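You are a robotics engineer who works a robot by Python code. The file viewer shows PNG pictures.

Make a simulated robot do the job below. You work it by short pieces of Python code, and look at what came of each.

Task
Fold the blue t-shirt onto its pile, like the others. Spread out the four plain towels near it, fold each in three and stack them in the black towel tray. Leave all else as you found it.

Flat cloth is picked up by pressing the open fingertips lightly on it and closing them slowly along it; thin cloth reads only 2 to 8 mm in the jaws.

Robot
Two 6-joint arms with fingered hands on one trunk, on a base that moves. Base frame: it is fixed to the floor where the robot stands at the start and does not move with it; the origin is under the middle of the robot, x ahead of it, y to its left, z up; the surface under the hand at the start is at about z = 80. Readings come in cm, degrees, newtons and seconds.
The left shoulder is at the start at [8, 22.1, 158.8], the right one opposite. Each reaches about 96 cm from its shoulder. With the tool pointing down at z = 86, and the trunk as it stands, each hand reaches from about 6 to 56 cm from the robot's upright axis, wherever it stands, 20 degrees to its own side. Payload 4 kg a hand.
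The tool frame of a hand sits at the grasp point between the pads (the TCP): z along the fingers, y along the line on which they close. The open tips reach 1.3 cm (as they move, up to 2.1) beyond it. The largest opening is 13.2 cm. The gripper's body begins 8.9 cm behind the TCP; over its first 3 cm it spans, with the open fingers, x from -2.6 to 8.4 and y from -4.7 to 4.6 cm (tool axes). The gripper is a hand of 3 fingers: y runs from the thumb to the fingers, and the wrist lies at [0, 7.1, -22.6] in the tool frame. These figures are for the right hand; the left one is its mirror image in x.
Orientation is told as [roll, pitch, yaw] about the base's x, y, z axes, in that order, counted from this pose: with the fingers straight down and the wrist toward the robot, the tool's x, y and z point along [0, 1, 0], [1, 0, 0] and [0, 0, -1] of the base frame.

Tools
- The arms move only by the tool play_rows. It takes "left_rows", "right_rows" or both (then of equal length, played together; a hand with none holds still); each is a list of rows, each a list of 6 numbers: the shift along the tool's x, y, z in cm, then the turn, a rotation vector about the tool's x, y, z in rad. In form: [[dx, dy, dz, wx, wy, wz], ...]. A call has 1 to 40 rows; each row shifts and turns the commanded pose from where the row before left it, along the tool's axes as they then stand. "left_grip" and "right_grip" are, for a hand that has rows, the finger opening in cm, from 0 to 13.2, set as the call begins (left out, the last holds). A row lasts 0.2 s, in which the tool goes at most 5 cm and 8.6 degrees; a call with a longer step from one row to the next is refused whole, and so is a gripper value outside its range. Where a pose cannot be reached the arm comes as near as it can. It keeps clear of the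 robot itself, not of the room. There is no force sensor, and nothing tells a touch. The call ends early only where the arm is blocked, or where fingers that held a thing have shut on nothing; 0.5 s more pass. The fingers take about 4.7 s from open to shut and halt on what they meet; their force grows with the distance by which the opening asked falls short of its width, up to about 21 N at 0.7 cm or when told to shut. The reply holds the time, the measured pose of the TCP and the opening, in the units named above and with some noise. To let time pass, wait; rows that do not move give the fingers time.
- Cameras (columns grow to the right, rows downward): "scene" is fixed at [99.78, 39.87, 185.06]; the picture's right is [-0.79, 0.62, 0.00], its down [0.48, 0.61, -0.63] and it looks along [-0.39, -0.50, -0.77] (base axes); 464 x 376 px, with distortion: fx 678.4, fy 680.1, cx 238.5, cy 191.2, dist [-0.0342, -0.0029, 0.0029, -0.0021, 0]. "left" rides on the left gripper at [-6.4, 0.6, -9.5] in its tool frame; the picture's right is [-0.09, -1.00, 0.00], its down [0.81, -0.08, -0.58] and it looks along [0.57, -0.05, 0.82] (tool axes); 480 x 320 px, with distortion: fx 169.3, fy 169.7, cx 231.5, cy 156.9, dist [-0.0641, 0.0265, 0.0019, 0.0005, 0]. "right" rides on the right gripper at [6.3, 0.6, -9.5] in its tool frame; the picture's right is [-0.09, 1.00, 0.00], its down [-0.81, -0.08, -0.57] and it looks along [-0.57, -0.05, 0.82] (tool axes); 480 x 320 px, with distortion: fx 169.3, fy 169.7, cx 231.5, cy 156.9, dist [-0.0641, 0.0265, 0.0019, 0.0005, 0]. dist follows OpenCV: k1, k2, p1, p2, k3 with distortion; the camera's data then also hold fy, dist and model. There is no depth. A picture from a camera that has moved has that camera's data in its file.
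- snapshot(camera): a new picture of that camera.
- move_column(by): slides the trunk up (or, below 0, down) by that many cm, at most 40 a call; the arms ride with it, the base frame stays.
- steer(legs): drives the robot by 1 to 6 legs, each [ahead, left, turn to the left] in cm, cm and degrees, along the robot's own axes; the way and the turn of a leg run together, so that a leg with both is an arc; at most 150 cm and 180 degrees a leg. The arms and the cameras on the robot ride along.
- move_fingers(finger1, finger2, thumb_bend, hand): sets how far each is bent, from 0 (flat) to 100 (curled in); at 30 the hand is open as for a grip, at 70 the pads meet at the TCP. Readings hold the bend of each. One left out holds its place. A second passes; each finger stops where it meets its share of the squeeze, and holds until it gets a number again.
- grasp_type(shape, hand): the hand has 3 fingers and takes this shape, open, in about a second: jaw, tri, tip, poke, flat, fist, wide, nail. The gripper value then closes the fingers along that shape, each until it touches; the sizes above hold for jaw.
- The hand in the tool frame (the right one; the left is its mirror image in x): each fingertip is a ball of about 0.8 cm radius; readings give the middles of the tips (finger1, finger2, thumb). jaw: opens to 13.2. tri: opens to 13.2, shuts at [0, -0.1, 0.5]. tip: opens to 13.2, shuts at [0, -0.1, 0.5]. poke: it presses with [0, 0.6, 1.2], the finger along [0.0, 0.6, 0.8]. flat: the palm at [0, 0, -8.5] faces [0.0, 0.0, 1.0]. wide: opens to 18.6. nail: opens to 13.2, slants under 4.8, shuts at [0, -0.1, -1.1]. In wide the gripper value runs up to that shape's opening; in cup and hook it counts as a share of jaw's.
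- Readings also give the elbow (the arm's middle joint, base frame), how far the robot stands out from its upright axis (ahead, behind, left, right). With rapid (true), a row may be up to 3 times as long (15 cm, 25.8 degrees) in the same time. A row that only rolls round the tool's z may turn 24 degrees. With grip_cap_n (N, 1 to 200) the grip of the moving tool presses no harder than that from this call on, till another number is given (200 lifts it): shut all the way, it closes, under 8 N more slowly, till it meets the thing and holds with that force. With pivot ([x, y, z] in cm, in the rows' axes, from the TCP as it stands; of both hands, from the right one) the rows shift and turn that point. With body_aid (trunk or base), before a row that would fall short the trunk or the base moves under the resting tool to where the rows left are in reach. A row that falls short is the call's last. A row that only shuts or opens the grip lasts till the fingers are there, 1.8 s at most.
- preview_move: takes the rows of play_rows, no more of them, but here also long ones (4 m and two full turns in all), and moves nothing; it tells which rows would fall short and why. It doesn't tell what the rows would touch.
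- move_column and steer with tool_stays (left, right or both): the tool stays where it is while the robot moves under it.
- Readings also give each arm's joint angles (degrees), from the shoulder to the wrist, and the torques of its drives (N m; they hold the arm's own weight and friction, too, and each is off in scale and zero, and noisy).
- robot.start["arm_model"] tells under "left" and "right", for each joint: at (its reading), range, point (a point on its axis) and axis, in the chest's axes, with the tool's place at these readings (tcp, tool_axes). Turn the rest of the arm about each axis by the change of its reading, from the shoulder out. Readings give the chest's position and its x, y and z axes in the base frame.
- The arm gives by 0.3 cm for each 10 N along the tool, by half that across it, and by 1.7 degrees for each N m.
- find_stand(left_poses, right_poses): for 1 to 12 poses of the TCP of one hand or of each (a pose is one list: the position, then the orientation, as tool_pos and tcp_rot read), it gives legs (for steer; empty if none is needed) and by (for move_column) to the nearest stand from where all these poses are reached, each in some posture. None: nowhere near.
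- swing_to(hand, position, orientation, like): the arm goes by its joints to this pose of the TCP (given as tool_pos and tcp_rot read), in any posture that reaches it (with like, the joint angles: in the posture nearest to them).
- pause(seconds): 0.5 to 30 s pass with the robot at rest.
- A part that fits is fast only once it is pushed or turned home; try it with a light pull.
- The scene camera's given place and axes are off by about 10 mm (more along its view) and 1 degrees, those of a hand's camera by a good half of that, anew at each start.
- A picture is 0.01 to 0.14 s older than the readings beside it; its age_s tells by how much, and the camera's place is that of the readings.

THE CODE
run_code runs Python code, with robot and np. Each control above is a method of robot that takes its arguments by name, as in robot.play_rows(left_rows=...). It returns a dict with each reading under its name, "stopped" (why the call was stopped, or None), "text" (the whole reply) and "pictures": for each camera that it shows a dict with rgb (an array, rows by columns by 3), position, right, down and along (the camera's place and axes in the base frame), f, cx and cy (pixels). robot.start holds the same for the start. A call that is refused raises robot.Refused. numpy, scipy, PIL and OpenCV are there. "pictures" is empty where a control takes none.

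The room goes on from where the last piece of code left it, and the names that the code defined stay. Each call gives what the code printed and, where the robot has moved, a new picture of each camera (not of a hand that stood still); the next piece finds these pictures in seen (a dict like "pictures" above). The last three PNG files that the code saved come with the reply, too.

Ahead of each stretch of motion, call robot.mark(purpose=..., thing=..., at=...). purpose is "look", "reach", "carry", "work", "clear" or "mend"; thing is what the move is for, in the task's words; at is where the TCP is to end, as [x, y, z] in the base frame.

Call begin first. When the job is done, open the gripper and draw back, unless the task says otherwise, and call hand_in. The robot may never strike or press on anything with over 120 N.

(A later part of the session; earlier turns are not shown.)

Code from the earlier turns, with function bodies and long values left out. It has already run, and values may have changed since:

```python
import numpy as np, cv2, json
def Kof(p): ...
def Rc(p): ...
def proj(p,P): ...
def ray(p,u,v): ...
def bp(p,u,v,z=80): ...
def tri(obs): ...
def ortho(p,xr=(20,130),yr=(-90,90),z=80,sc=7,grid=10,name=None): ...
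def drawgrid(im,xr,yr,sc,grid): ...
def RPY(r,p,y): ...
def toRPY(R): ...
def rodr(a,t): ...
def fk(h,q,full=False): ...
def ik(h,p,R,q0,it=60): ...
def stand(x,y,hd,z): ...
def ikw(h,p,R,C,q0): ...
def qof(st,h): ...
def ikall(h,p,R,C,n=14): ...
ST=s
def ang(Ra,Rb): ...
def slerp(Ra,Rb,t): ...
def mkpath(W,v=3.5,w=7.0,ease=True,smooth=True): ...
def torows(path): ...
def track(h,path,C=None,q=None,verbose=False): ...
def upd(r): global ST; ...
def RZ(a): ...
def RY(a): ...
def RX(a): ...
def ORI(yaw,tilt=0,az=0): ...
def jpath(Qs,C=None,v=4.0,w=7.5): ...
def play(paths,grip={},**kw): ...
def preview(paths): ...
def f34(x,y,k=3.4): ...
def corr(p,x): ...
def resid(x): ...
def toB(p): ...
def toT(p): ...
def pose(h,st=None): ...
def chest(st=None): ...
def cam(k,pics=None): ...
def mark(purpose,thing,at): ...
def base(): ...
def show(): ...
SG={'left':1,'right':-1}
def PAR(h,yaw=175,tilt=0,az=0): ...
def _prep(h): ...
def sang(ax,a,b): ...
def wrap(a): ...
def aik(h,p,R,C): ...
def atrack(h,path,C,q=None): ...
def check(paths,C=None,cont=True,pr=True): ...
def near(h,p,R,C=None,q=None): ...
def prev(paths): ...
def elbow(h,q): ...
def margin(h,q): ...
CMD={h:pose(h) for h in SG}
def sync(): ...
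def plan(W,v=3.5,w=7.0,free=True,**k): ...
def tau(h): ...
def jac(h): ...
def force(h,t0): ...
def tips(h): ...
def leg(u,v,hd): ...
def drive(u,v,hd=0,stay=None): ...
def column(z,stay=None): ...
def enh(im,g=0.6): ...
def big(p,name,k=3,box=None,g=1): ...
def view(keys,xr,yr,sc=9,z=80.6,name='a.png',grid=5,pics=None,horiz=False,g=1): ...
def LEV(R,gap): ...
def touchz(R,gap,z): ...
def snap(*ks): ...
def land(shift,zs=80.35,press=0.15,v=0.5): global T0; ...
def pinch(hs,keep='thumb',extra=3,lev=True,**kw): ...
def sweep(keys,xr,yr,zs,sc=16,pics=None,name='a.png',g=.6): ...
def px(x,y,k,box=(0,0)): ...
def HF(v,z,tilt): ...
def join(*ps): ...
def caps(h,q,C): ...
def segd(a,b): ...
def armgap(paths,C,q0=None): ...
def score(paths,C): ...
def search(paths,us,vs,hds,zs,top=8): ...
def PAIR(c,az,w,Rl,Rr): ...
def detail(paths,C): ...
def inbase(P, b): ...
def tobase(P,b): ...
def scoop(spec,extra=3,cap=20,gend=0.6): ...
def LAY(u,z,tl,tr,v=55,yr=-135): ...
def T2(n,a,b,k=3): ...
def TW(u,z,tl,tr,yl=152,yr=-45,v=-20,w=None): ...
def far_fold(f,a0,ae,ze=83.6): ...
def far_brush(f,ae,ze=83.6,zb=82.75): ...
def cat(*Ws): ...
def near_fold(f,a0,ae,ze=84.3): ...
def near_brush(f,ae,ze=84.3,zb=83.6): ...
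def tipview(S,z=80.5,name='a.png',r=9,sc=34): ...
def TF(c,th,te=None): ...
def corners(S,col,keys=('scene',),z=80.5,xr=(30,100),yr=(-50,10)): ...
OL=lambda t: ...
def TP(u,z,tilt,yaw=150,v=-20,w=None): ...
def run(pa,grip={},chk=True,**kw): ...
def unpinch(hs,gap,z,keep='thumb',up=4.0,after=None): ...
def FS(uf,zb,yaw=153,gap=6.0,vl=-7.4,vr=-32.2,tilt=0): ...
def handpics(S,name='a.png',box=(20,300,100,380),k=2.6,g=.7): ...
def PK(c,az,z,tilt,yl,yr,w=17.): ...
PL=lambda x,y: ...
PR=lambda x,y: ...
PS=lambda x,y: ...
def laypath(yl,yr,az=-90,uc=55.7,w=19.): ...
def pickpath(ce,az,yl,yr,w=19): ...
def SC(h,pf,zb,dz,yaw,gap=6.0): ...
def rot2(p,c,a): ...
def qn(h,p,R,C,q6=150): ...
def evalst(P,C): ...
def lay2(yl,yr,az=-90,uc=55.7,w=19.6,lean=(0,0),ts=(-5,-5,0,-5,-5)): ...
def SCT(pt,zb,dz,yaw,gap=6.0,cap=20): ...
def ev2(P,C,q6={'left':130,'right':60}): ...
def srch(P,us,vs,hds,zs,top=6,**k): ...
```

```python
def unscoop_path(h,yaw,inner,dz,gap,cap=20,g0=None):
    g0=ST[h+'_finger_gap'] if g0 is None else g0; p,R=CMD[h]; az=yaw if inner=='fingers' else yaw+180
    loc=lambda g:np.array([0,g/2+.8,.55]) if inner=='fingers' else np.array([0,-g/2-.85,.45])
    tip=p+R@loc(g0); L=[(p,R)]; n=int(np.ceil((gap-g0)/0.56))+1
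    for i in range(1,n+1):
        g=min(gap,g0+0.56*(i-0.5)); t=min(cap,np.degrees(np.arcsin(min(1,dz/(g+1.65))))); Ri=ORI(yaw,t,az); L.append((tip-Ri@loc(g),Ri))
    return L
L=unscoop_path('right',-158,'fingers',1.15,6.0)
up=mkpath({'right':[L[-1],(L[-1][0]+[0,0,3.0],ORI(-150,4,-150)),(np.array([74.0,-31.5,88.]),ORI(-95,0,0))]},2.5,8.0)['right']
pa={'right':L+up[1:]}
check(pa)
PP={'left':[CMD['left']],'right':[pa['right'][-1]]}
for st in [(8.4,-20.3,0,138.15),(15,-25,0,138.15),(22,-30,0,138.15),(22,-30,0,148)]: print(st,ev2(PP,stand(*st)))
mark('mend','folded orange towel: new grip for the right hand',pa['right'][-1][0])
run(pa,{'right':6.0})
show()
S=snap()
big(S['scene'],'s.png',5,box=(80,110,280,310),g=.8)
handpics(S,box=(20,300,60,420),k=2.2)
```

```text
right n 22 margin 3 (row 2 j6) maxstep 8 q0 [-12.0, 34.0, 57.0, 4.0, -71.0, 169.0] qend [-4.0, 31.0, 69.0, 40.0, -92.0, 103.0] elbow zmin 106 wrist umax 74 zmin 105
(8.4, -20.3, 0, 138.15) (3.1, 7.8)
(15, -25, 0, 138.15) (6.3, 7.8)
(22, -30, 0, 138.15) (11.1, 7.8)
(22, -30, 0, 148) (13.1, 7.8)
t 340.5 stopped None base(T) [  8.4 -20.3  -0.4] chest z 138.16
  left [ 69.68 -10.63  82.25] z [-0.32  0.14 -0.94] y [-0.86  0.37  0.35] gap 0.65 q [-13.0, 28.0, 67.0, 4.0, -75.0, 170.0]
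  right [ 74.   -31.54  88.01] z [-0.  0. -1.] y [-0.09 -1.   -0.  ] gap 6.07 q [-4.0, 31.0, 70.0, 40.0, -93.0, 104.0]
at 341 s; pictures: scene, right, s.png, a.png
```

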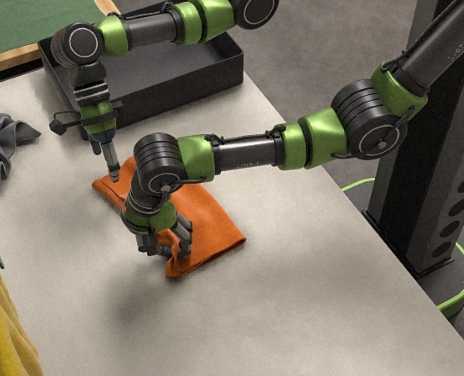

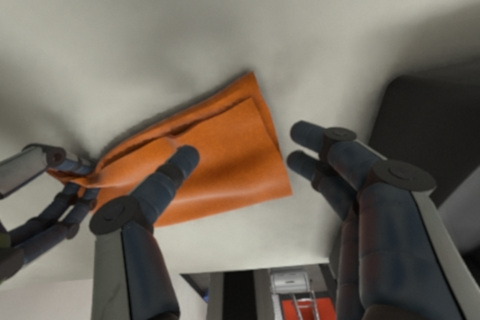

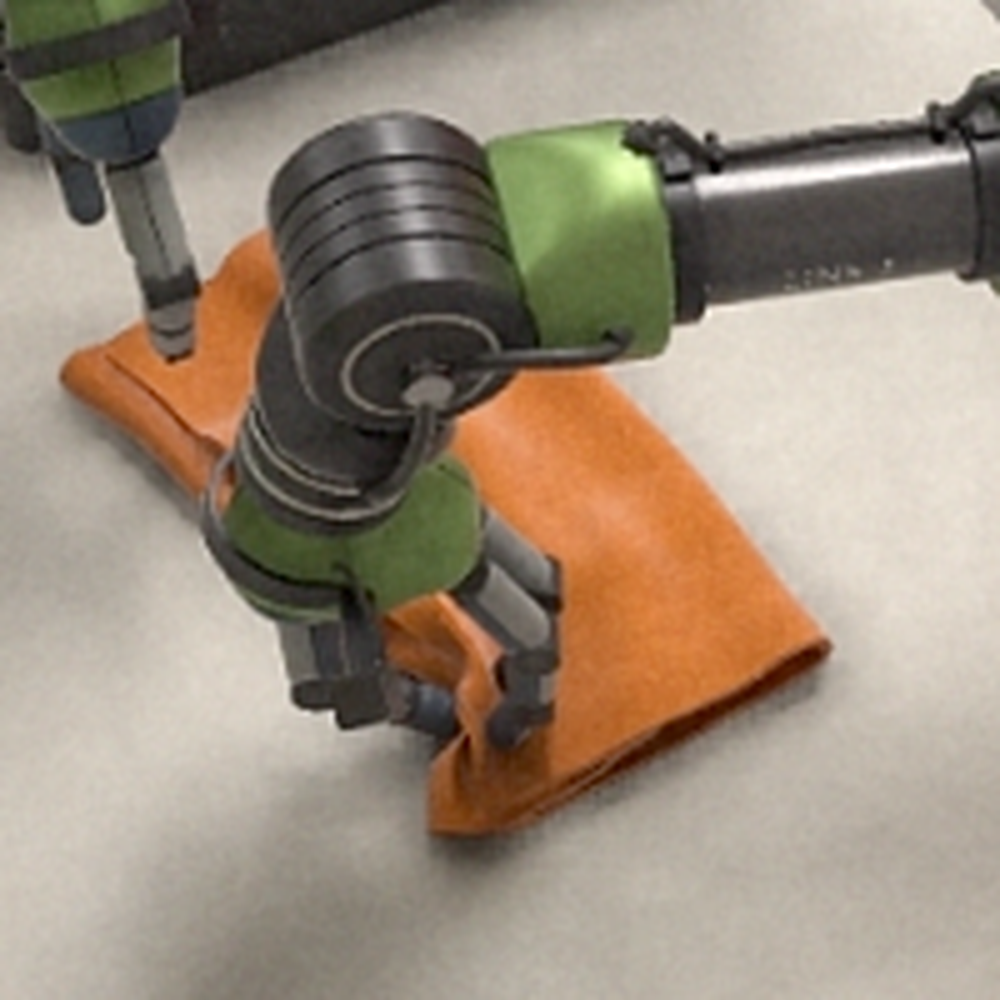

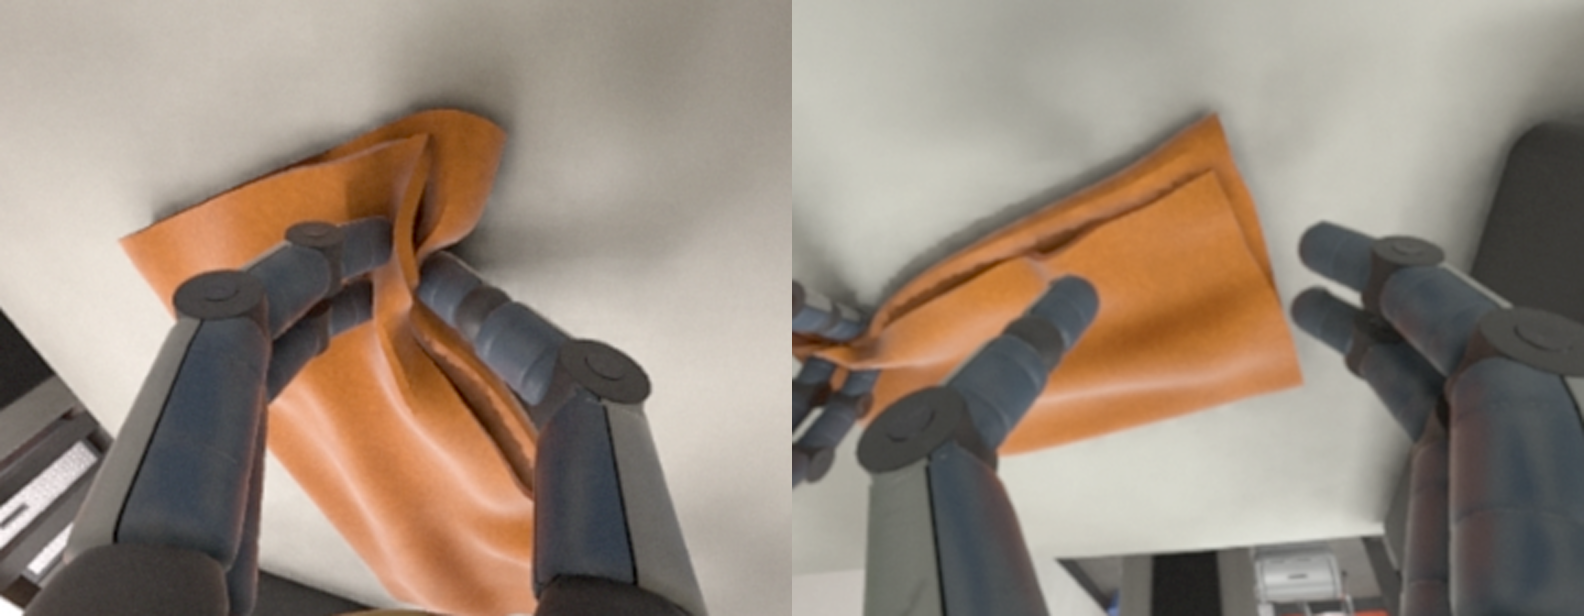

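```python
cr,cs=cam('right',S),cam('scene',S)
PR=lambda x,y:(cr,*px(x-792,y,2.2,(60,20))); PS=lambda x,y:(cs,*px(x,y,5,(80,110)))
for n,o in [('far fold R',[PR(1218,114),PS(60,376)]),('hem R',[PR(1214,170),PS(106,355)])]:
    X,e=tri(o); print(n,X.round(1),e)
mark('reach','folded orange towel',[74,-31.5,88])
drive(22,-30,0,stay='both'); column(148,stay='both'); show()
S=snap()
view(['right'],(58,84),(-42,-10),sc=30,z=81.5,pics=S,name='b.png',g=.8,grid=2)
big(S['scene'],'s.png',2.5)
```

```text
far fold R [ 77.8 -33.6  80.7] [array([0.1, 0.9]), array([-0.3,  0.2])]
hem R [ 75.8 -33.1  81.5] [array([-0.,  0.]), array([ 0., -0.])]
t 346.8 stopped None base(T) [ 22.  -30.   -0.1] chest z 148.02
  left [ 69.73 -10.62  82.34] z [-0.32  0.14 -0.94] y [-0.86  0.38  0.35] gap 0.62 q [-5.0, 4.0, 84.0, 7.0, -70.0, 160.0]
  right [ 73.95 -31.6   87.97] z [-0.01  0.   -1.  ] y [-0.08 -1.   -0.  ] gap 6.07 q [-17.0, 11.0, 84.0, 38.0, -80.0, 110.0]
at 347 s; pictures: scene, b.png, s.png
```

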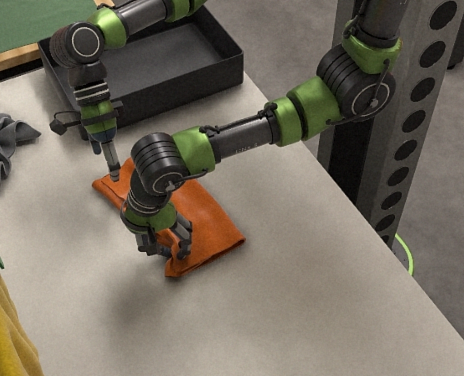

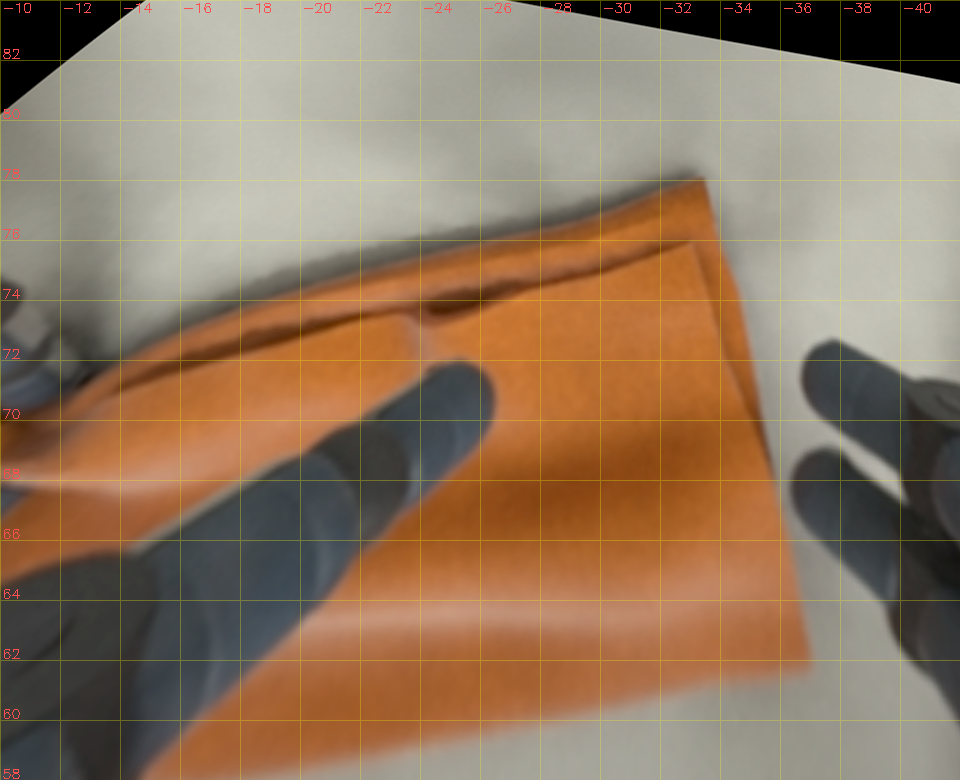

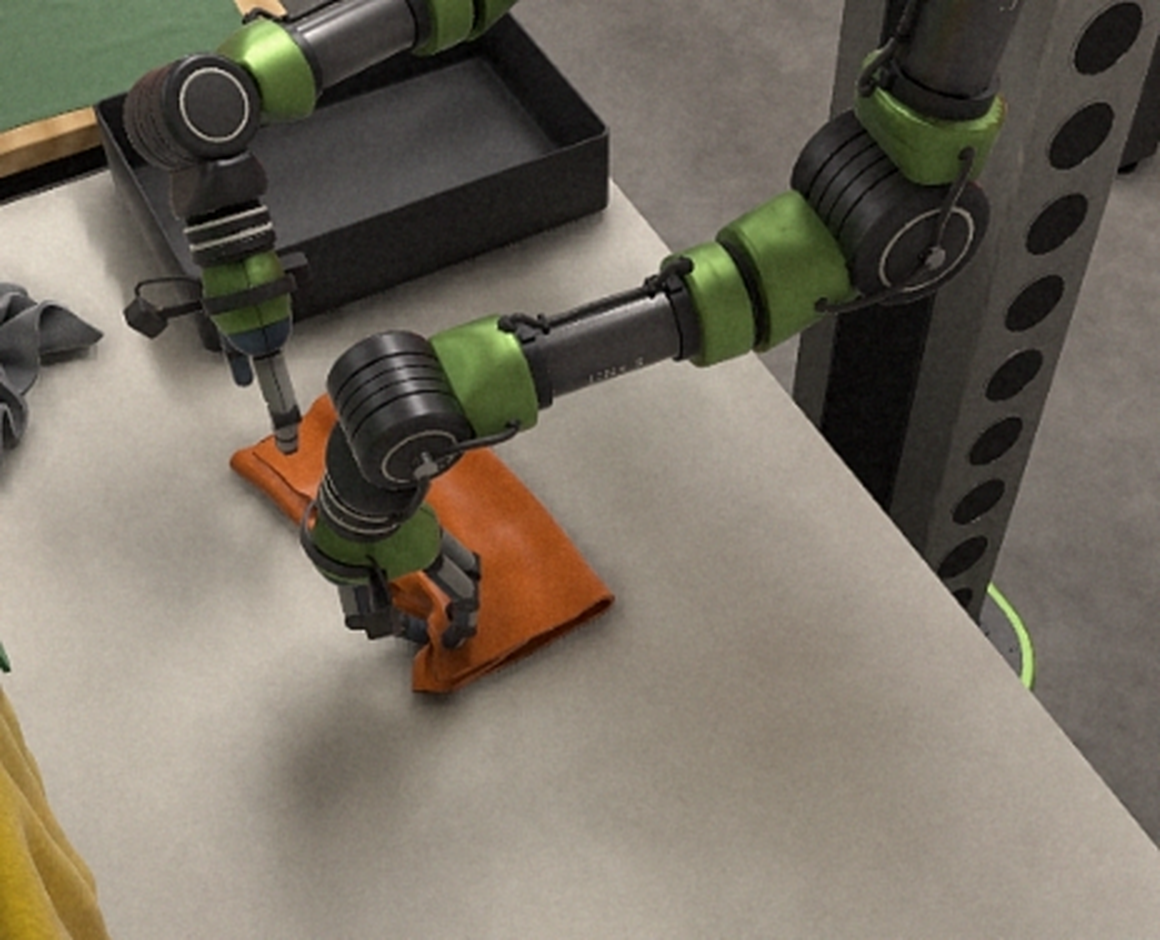

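```python
pt=(71.45,-27.8)
for yw in (-20,-25,-30):
    print(yw,ev2({'left':[CMD['left']]*3,'right':[SCT(pt,83.5,1.3,yw,6.8),SCT(pt,81.3,1.3,yw,6.8),SCT(pt,81.3,1.3,yw,0.7,16)]},chest()))
yw=-26
W={'right':[(np.array([74.6,-30.5,86.3]),ORI(-50,4,130)),SCT(pt,82.9,1.25,yw,6.8),SCT(pt,81.3,1.25,yw,6.8)]}
pa=plan(W,v=[2,2,0.6],w=9); check(pa)
T0={h:tau(h) for h in SG}
mark('reach','folded orange towel',W['right'][-1][0])
run(pa,{'right':6.8})
print(tips('right').round(2),force('right',T0['right']))
S=snap('left','right'); handpics(S,box=(20,300,60,420),k=2.2)
```

```text
-20 (-99, -99)
-25 (-99, -99)
-30 (-99, -99)
right OUT OF REACH rows [11, 12, 13] of 14
[[ 79.63 -30.43  80.93]
 [ 78.55 -32.6   81.04]
 [ 71.51 -27.79  82.1 ]] [  4.3   3.1 -19. ]
at 351 s; pictures: scene, right, a.png
```

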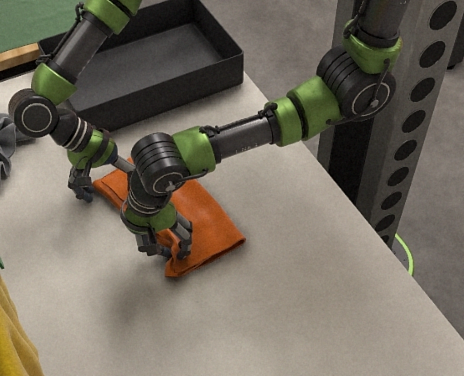

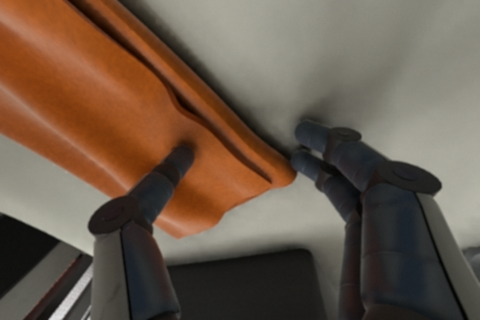

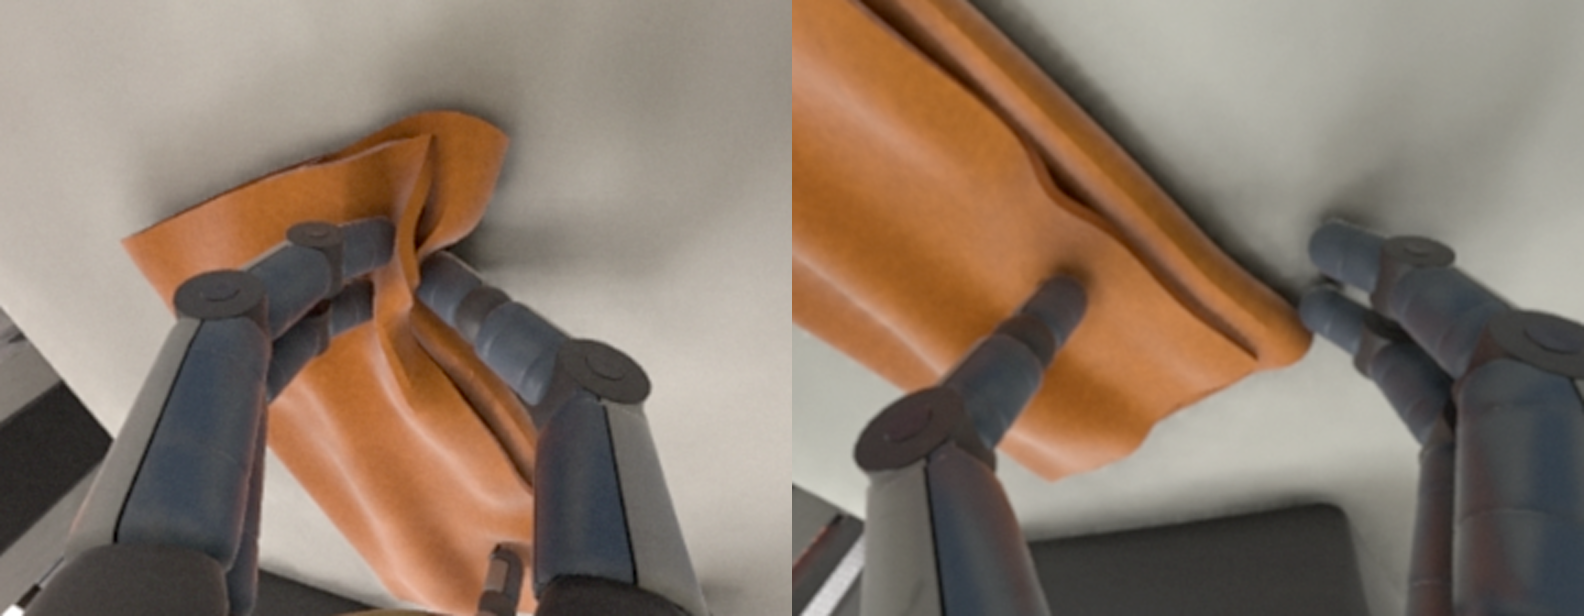

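```python
show()
mark('work','folded orange towel: pinch the far fold',pose('right')[0])
scoop({'right':(yw,'thumb',1.15,0.05)},cap=13)
show()
S=snap('left','right'); handpics(S,box=(20,300,60,420),k=2.2)
```

```text
t 350.6 stopped None base(T) [ 22.  -30.   -0.1] chest z 148.09
  left [ 69.74 -10.56  82.34] z [-0.32  0.14 -0.94] y [-0.86  0.38  0.35] gap 0.62 q [-5.0, 4.0, 84.0, 7.0, -69.0, 160.0]
  right [ 75.39 -29.69  82.06] z [-0.12  0.06 -0.99] y [ 0.89 -0.44 -0.13] gap 6.84 q [-18.0, 45.0, 14.0, 31.0, -96.0, 37.0]
  [right off by [ 0.3 -0.4  0.3] 2.5 deg]
right gap 0.17 bend [71.0, 70.0, 67.0] pos [ 72.78 -28.77  82.5 ] F [  1.5   1.1 -11.9]
t 354.1 stopped None base(T) [ 22.  -30.   -0.1] chest z 148.02
  left [ 69.74 -10.56  82.36] z [-0.32  0.14 -0.94] y [-0.86  0.38  0.35] gap 0.62 q [-5.0, 4.0, 84.0, 7.0, -70.0, 160.0]
  right [ 72.78 -28.77  82.5 ] z [-0.16  0.08 -0.98] y [ 0.89 -0.43 -0.18] gap 0.17 q [-19.0, 36.0, 32.0, 34.0, -105.0, 43.0]
at 354 s; pictures: scene, right, a.png
```

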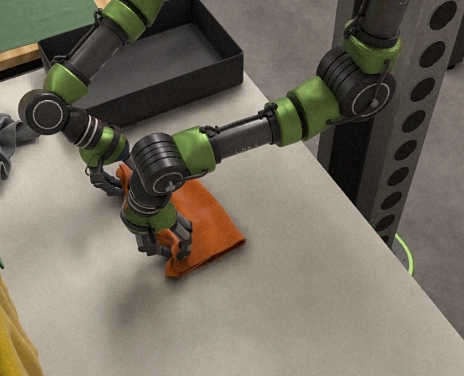

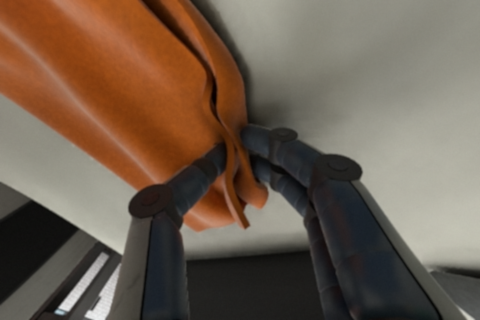

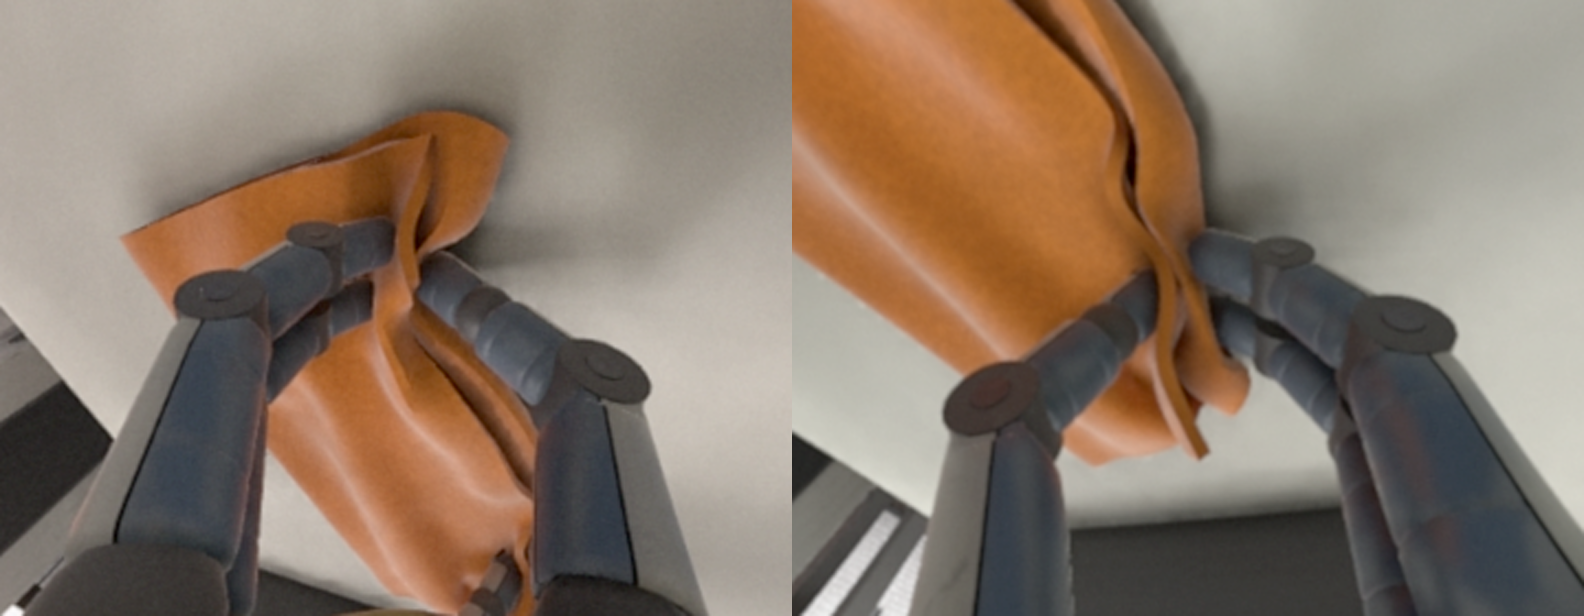

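```python
yl,yr,wP=160,-32,18.3
def lay3(yl,yr,w,uc=56.2,vc=-57.8,z0=80.3,az=-90,ts=(8,5,3,0,-5)):
    vs=[vc+7.5,vc+7.2,vc+2,vc-2.5,vc-4.3]; zs=[103,z0+14,z0+10.5,z0+6,z0+2.6]
    return join(*[PK((uc,v),az,z,t,yl,yr,w) for v,z,t in zip(vs,zs,ts)])
LP=lay3(yl,yr,wP)
o=srch(LP,(22,),(-30,),(-20,-30,-40,-50,-60),(148,152,156),top=15)
o=srch(LP,(16,19,22),(-30,-34),(-20,-30,-40,-50),(148,),top=8)
```

```text
[(16.3, 6.9, 22, -30, -50, 152), (15.9, 6.9, 22, -30, -40, 156), (15.2, 6.9, 22, -30, -40, 152), (15.0, 6.9, 22, -30, -50, 156), (13.8, 6.9, 22, -30, -40, 148), (12.8, 6.9, 22, -30, -50, 148), (10.1, 6.9, 22, -30, -30, 152), (9.0, 6.9, 22, -30, -30, 156), (8.8, 6.9, 22, -30, -60, 148), (8.7, 6.9, 22, -30, -30, 148), (7.7, 6.9, 22, -30, -60, 152), (6.9, 6.9, 22, -30, -60, 156), (2.9, 6.9, 22, -30, -20, 152), (2.6, 6.9, 22, -30, -20, 148), (-99, -99, 22, -30, -20, 156)]
[(16.5, 6.9, 16, -34, -30, 148), (15.5, 6.9, 19, -34, -40, 148), (15.2, 6.9, 22, -34, -40, 148), (14.5, 6.9, 16, -30, -30, 148), (14.4, 6.9, 16, -30, -40, 148), (14.4, 6.9, 16, -30, -50, 148), (14.2, 6.9, 16, -34, -40, 148), (13.9, 6.9, 19, -30, -40, 148)]
at 354 s; pictures: none, as the robot has not moved
```

```python
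TS=(22,-30,-40)
H=PK((56.2,-50.3),-90,105,6,yl,yr,wP)
Hc=inbase(tobase(H,TS),base())
W=join(PK((69.8,-19.8),7,87,-4,152,-36,18.4),PK((66,-20.5),-8,95.5,4,156,-34,wP),Hc)
pa=plan(W,v=[2,3,3.5]); check(pa); print(armgap(pa,chest()))
mark('carry','folded orange towel to the tray',Hc['left'][0]*.5+Hc['right'][0]*.5)
run(pa)
show()
S=snap()
big(S['scene'],'s.png',2.5)
handpics(S,box=(0,320,40,440),k=2)
```

```text
left n 14 margin 12 (row 0 j6) maxstep 7 q0 [-5.0, 5.0, 83.0, 7.0, -69.0, 160.0] qend [-3.0, 0.0, 124.0, 41.0, -98.0, 128.0] elbow zmin 110 wrist umax 71 zmin 106
right n 14 margin -2 (row 6 j5) maxstep 11 q0 [-19.0, 37.0, 29.0, 34.0, -104.0, 42.0] qend [-36.0, -6.0, 134.0, 30.0, -105.0, 130.0] elbow zmin 110 wrist umax 83 zmin 103
5.86993197753349
left n 14 margin 12 (row 0 j6) maxstep 7 q0 [-5.0, 5.0, 83.0, 7.0, -69.0, 160.0] qend [-3.0, 0.0, 124.0, 41.0, -98.0, 128.0] elbow zmin 110 wrist umax 71 zmin 106
right n 14 margin -2 (row 6 j5) maxstep 11 q0 [-19.0, 37.0, 29.0, 34.0, -104.0, 42.0] qend [-36.0, -6.0, 134.0, 30.0, -105.0, 130.0] elbow zmin 110 wrist umax 83 zmin 103
Traceback (most recent call last):
  File "code130", line 7, in <module>
    run(pa)
    ~~~^^^^
  File "code99", line 6, in run
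    check(pa); raise RuntimeError('NOT RUN: '+t[:400])
               ^^^^^^^^^^^^^^^^^^^^^^^^^^^^^^^^^^^^^^^
RuntimeError: NOT RUN: right hand would fall short: row 5, 6 (row 5: joint 5 at its end (1 is at the shoulder); short by 2.1 cm and 2.0 degrees; another posture of the arm reaches the last pose; with body_aid the robot looks for a place from which the rows are in reach)
at 354 s; pictures: scene
```

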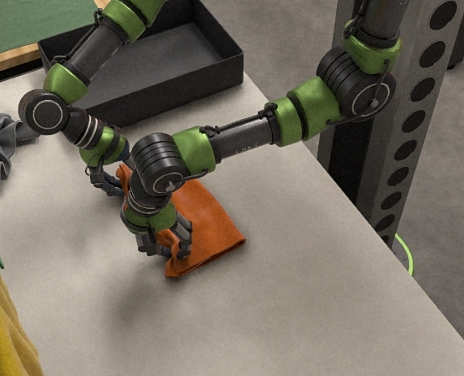

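```python
H=PK((56.2,-50.3),-90,105,8,yl,yr,wP)
Hc=inbase(tobase(H,TS),base())
W=join(PK((70.2,-19.8),5,87,4,152,-37,18.4),PK((67,-20.5),-14,95.5,14,156,-36,wP),Hc)
pa=plan(W,v=[2,3,3.5]); check(pa); print(armgap(pa,chest()))
mark('carry','folded orange towel to the tray',Hc['left'][0]*.5+Hc['right'][0]*.5)
run(pa)
show()
S=snap()
big(S['scene'],'s.png',2.5)
handpics(S,box=(0,320,40,440),k=2)
```

```text
left n 14 margin 10 (row 8 j2) maxstep 8 q0 [-5.0, 5.0, 83.0, 7.0, -69.0, 160.0] qend [-2.0, -1.0, 124.0, 42.0, -97.0, 127.0] elbow zmin 110 wrist umax 71 zmin 106
right n 14 margin 6 (row 4 j5) maxstep 12 q0 [-19.0, 37.0, 29.0, 34.0, -104.0, 42.0] qend [-37.0, -6.0, 134.0, 28.0, -105.0, 130.0] elbow zmin 110 wrist umax 83 zmin 103
5.86993197753349
t 357.4 stopped None base(T) [ 22.  -30.   -0.1] chest z 148.02
  left [ 68.23 -17.83 104.95] z [ 0.09 -0.11 -0.99] y [-0.33  0.93 -0.13] gap 0.55 q [-2.0, -1.0, 125.0, 43.0, -97.0, 127.0]
  right [ 54.34 -29.57 105.15] z [ 0.09 -0.1  -0.99] y [ 0.13 -0.99  0.11] gap 0.22 q [-37.0, -6.0, 134.0, 28.0, -105.0, 131.0]
at 358 s; pictures: scene, right, left, s.png, a.png
```

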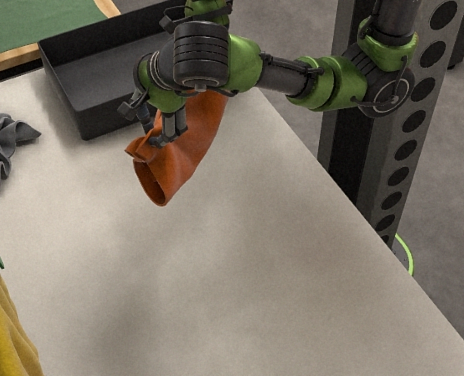

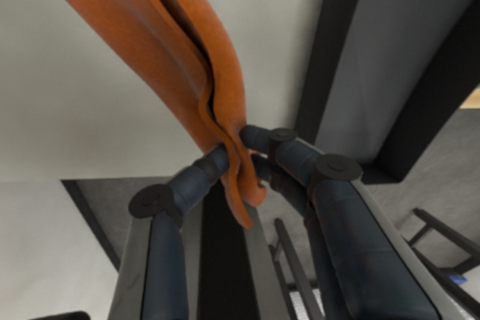

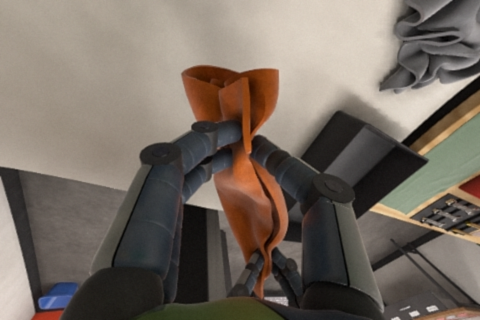

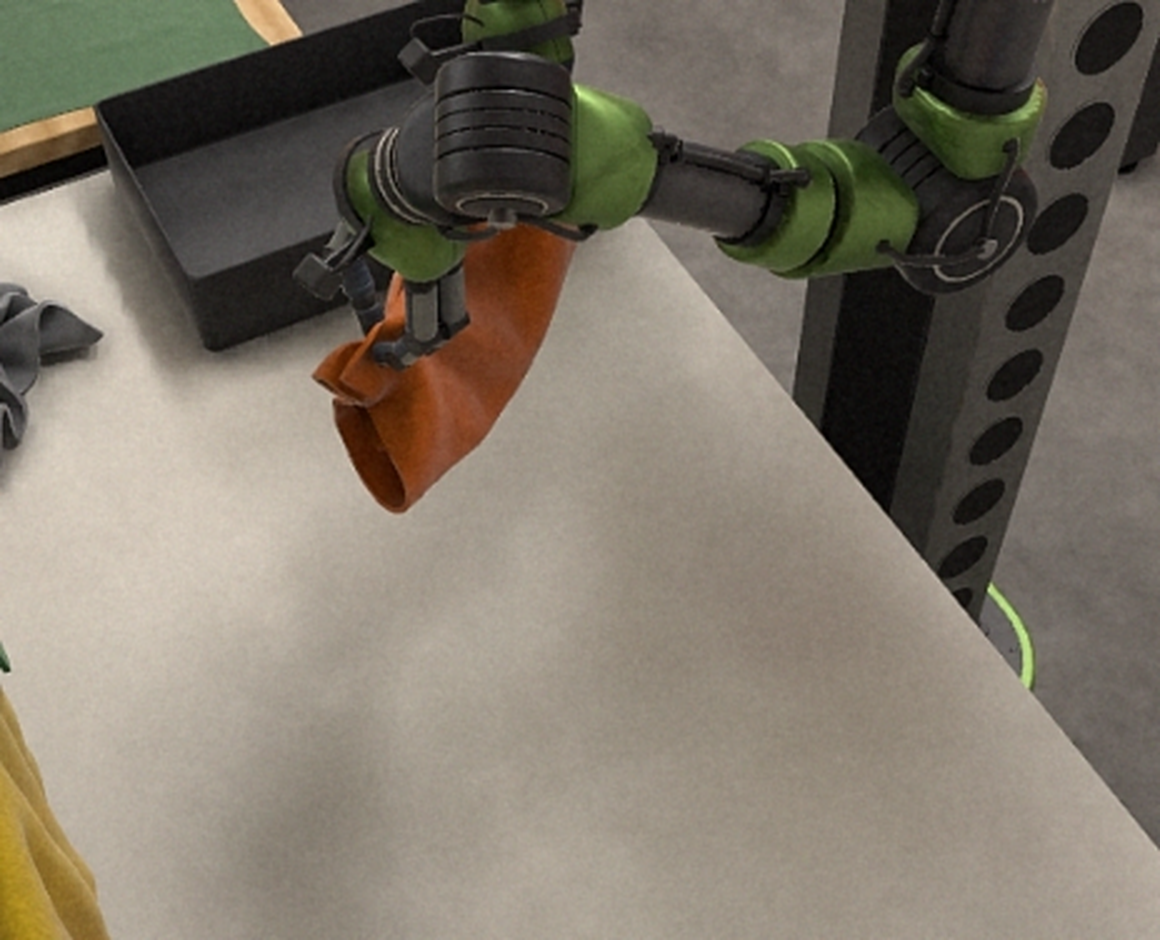

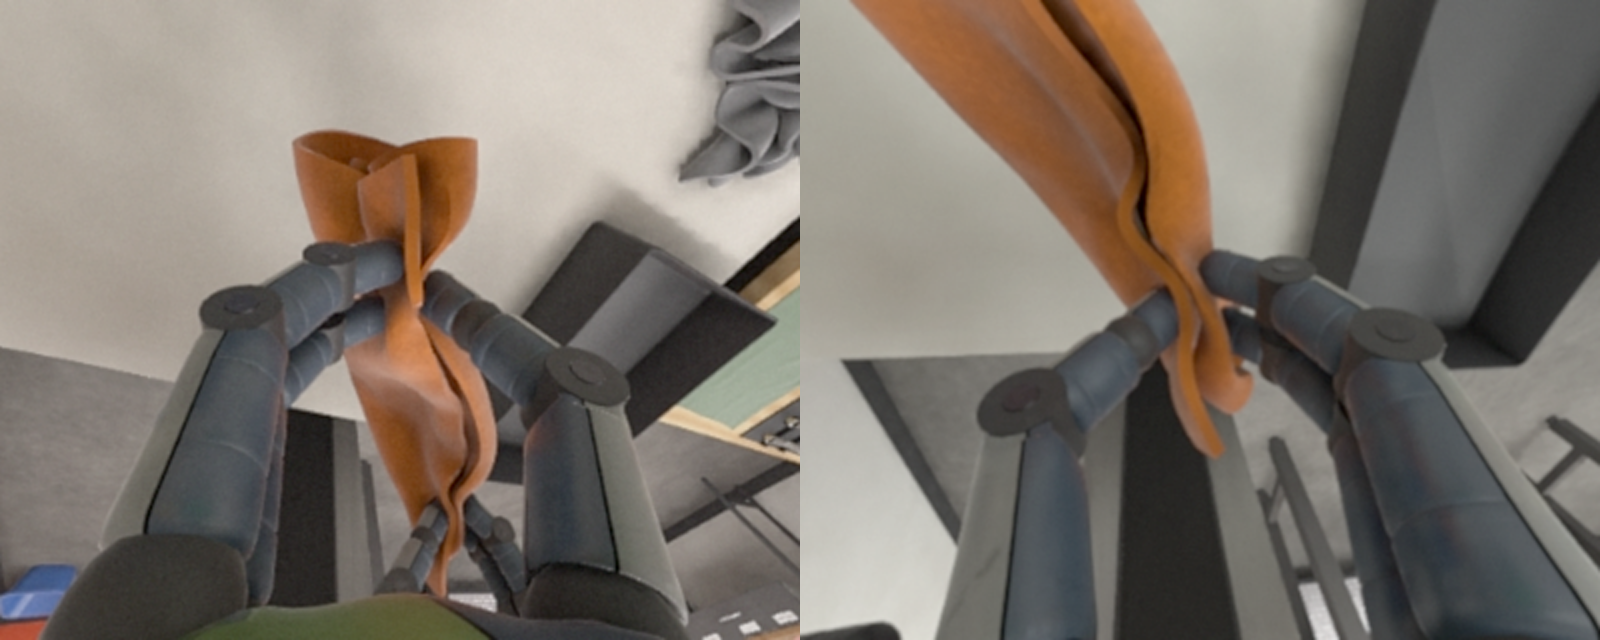

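```python
big(S['scene'],'s0.png',10,box=(115,115,205,215),g=.55)
mark('carry','folded orange towel to the tray',[56.2,-50.3,105])
drive(*TS); show()
S=snap()
big(S['scene'],'s.png',5,box=(20,0,270,180),g=.7)
handpics(S,box=(0,320,40,440),k=2)
```

```text
t 360.1 stopped None base(T) [ 22.1 -29.9 -40.2] chest z 148.02
  left [ 65.13 -50.25 104.94] z [ 0.   -0.14 -0.99] y [ 0.34  0.93 -0.13] gap 0.58 q [-2.0, -1.0, 125.0, 43.0, -97.0, 127.0]
  right [ 46.94 -50.27 105.18] z [ 0.   -0.13 -0.99] y [-0.53 -0.84  0.11] gap 0.24 q [-37.0, -6.0, 134.0, 28.0, -105.0, 131.0]
at 361 s; pictures: scene, right, left, s0.png, s.png, a.png
```

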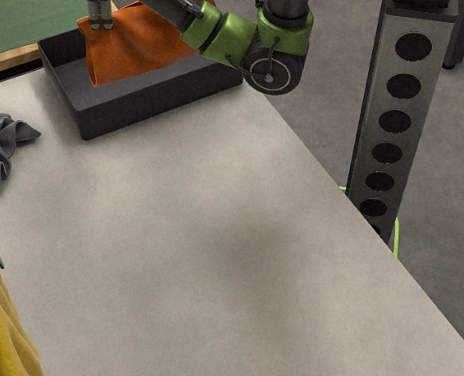

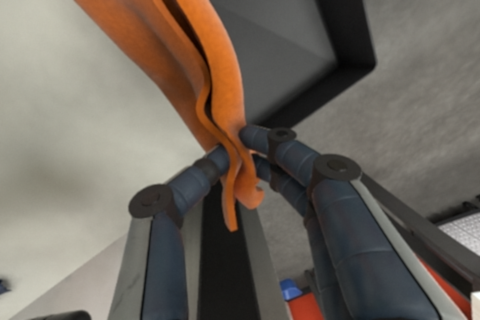

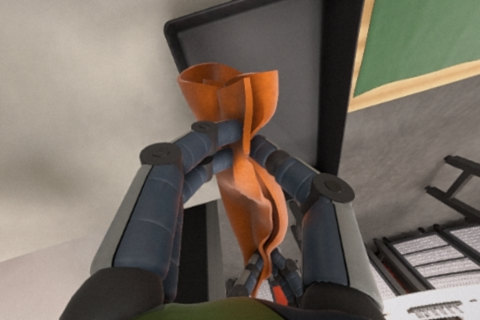

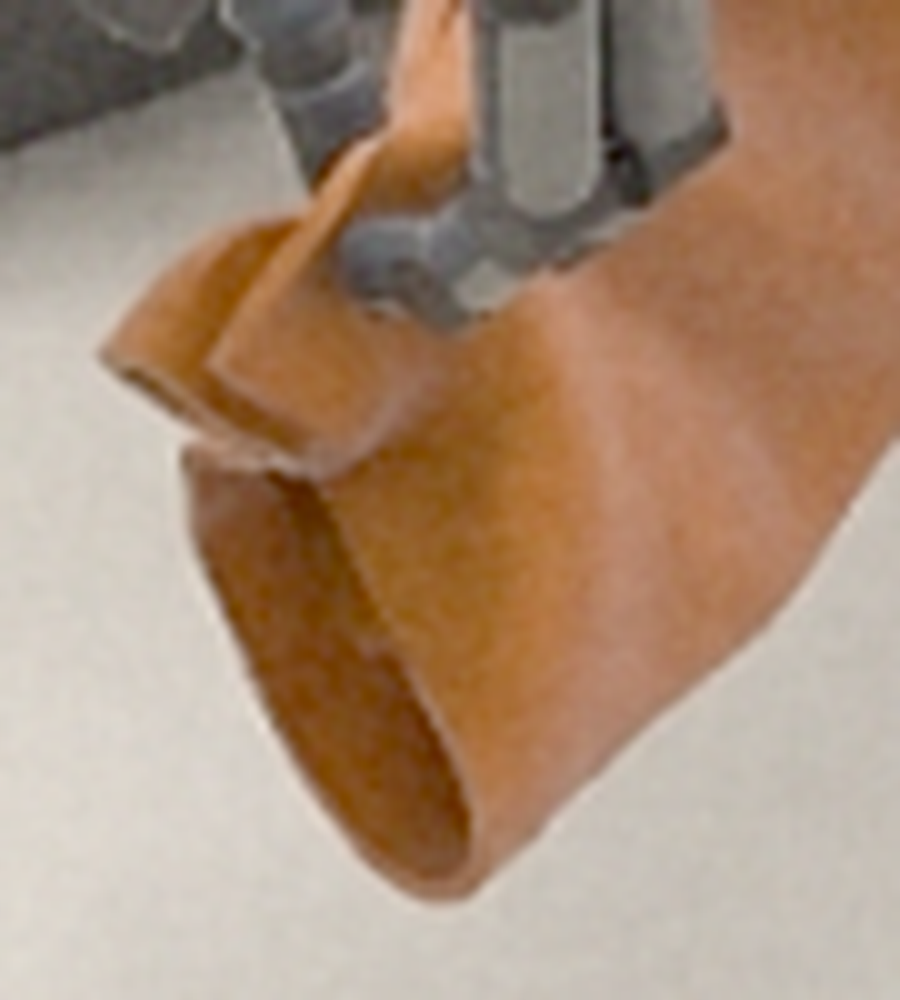

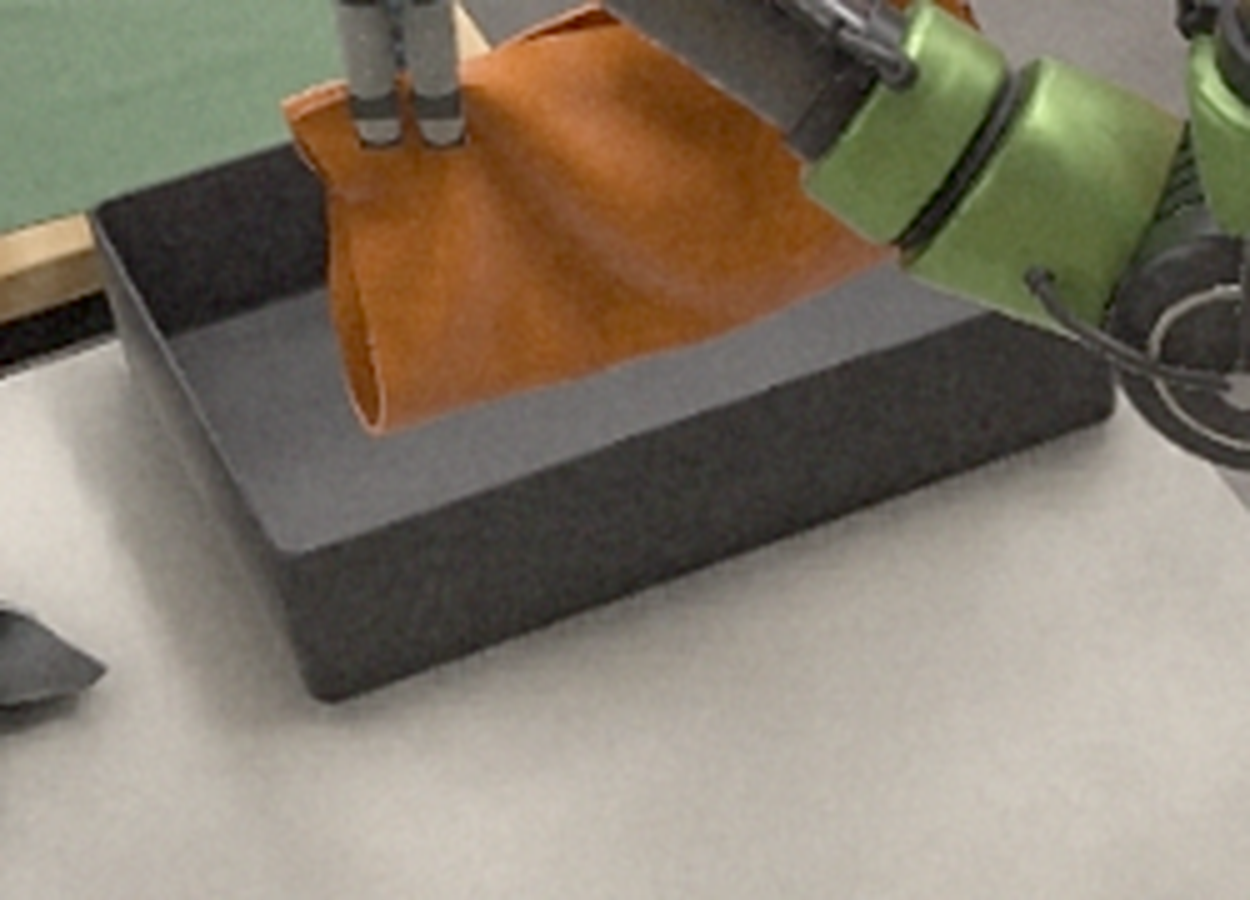

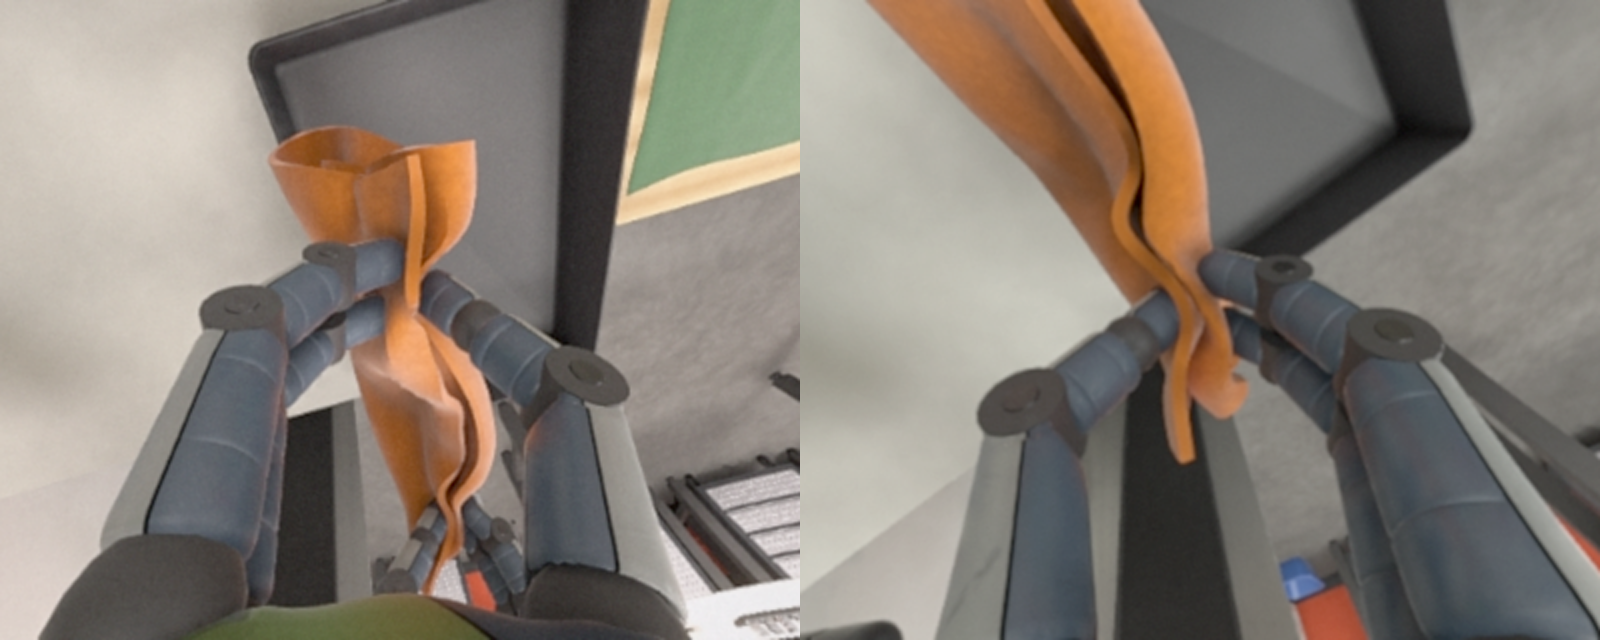

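```python
cl,cr,cs=cam('left',S),cam('right',S),cam('scene',S)
PL=lambda x,y:(cl,*px(x,y,2,(40,0))); PR=lambda x,y:(cr,*px(x-800,y,2,(40,0))); PS=lambda x,y:(cs,*px(x,y,5,(20,0)))
for n,o in [('bottom far',[PL(269,160),PS(378,433)]),('fold corner',[PL(475,141),PS(283,103)]),('rim far-left',[PL(251,50),PS(286,553)])]:
    X,e=tri(o); print(n,X.round(1),e)
print('floor far-left',bp(*PL(277,70),z=80.4).round(1),'rim far-right',bp(*PS(92,212),z=88.6).round(1),'floor far-right',bp(*PS(168,342),z=80.4).round(1),'rim near-right',bp(*PR(1471,133),z=88.6).round(1),'floor near-right',bp(*PR(1398,128),z=80.4).round(1))
print('bottom near side',bp(*PS(890,252),z=93).round(1))
```

```text
bottom far [ 69.7 -45.9  93.7] [array([-0.9, -3.5]), array([ 1.8, -0.7])]
fold corner [ 69.1 -54.3 103.7] [array([0. , 0.1]), array([-0., -0.])]
rim far-left [ 74.8 -46.4  88.9] [array([0.3, 1.5]), array([-0.7,  0.1])]
floor far-left [ 74.3 -46.6  80.4] rim far-right [ 74.9 -71.3  88.6] floor far-right [ 73.2 -71.2  80.4] rim near-right [ 36.6 -71.8  88.6] floor near-right [ 36.9 -71.6  80.4]
bottom near side [ 47.1 -46.9  93. ]
at 361 s; pictures: none, as the robot has not moved
```

```python
uc=56.6
W=join(*[PK((uc,v),-90,z,t,yl,yr,wP) for v,z,t in [(-53.8,102,2),(-53.8,93,0),(-57.8,88.9,-4),(-60.7,85.4,-8),(-61.8,83.3,-8)]])
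pa=plan(W,v=[2.5,2.8,2,1.8,1.2]); check(pa); print(armgap(pa,chest()))
mark('carry','folded orange towel into the tray',[uc,-61.8,83.3])
run(pa)
show()
S=snap()
big(S['scene'],'s.png',5,box=(20,0,270,180),g=.7)
handpics(S,box=(0,320,40,440),k=2)
```

```text
left n 15 margin 18 (row 0 j5) maxstep 5 q0 [-2.0, -1.0, 124.0, 42.0, -97.0, 127.0] qend [-18.0, 17.0, 69.0, 29.0, -69.0, 122.0] elbow zmin 111 wrist umax 68 zmin 107
right n 15 margin 10 (row 0 j5) maxstep 5 q0 [-37.0, -6.0, 134.0, 28.0, -105.0, 131.0] qend [-7.0, -4.0, 91.0, 47.0, -92.0, 90.0] elbow zmin 110 wrist umax 44 zmin 105
6.828640420838077
t 365.0 stopped None base(T) [ 22.1 -29.9 -40.2] chest z 148.03
  left [ 65.73 -61.89  83.43] z [-0.    0.14 -0.99] y [0.34 0.93 0.13] gap 0.58 q [-18.0, 16.0, 70.0, 29.0, -69.0, 122.0]
  right [ 47.54 -61.77  83.3 ] z [-0.    0.13 -0.99] y [-0.53 -0.84 -0.11] gap 0.26 q [-7.0, -4.0, 92.0, 46.0, -91.0, 90.0]
at 365 s; pictures: scene, right, left, s.png, a.png
```

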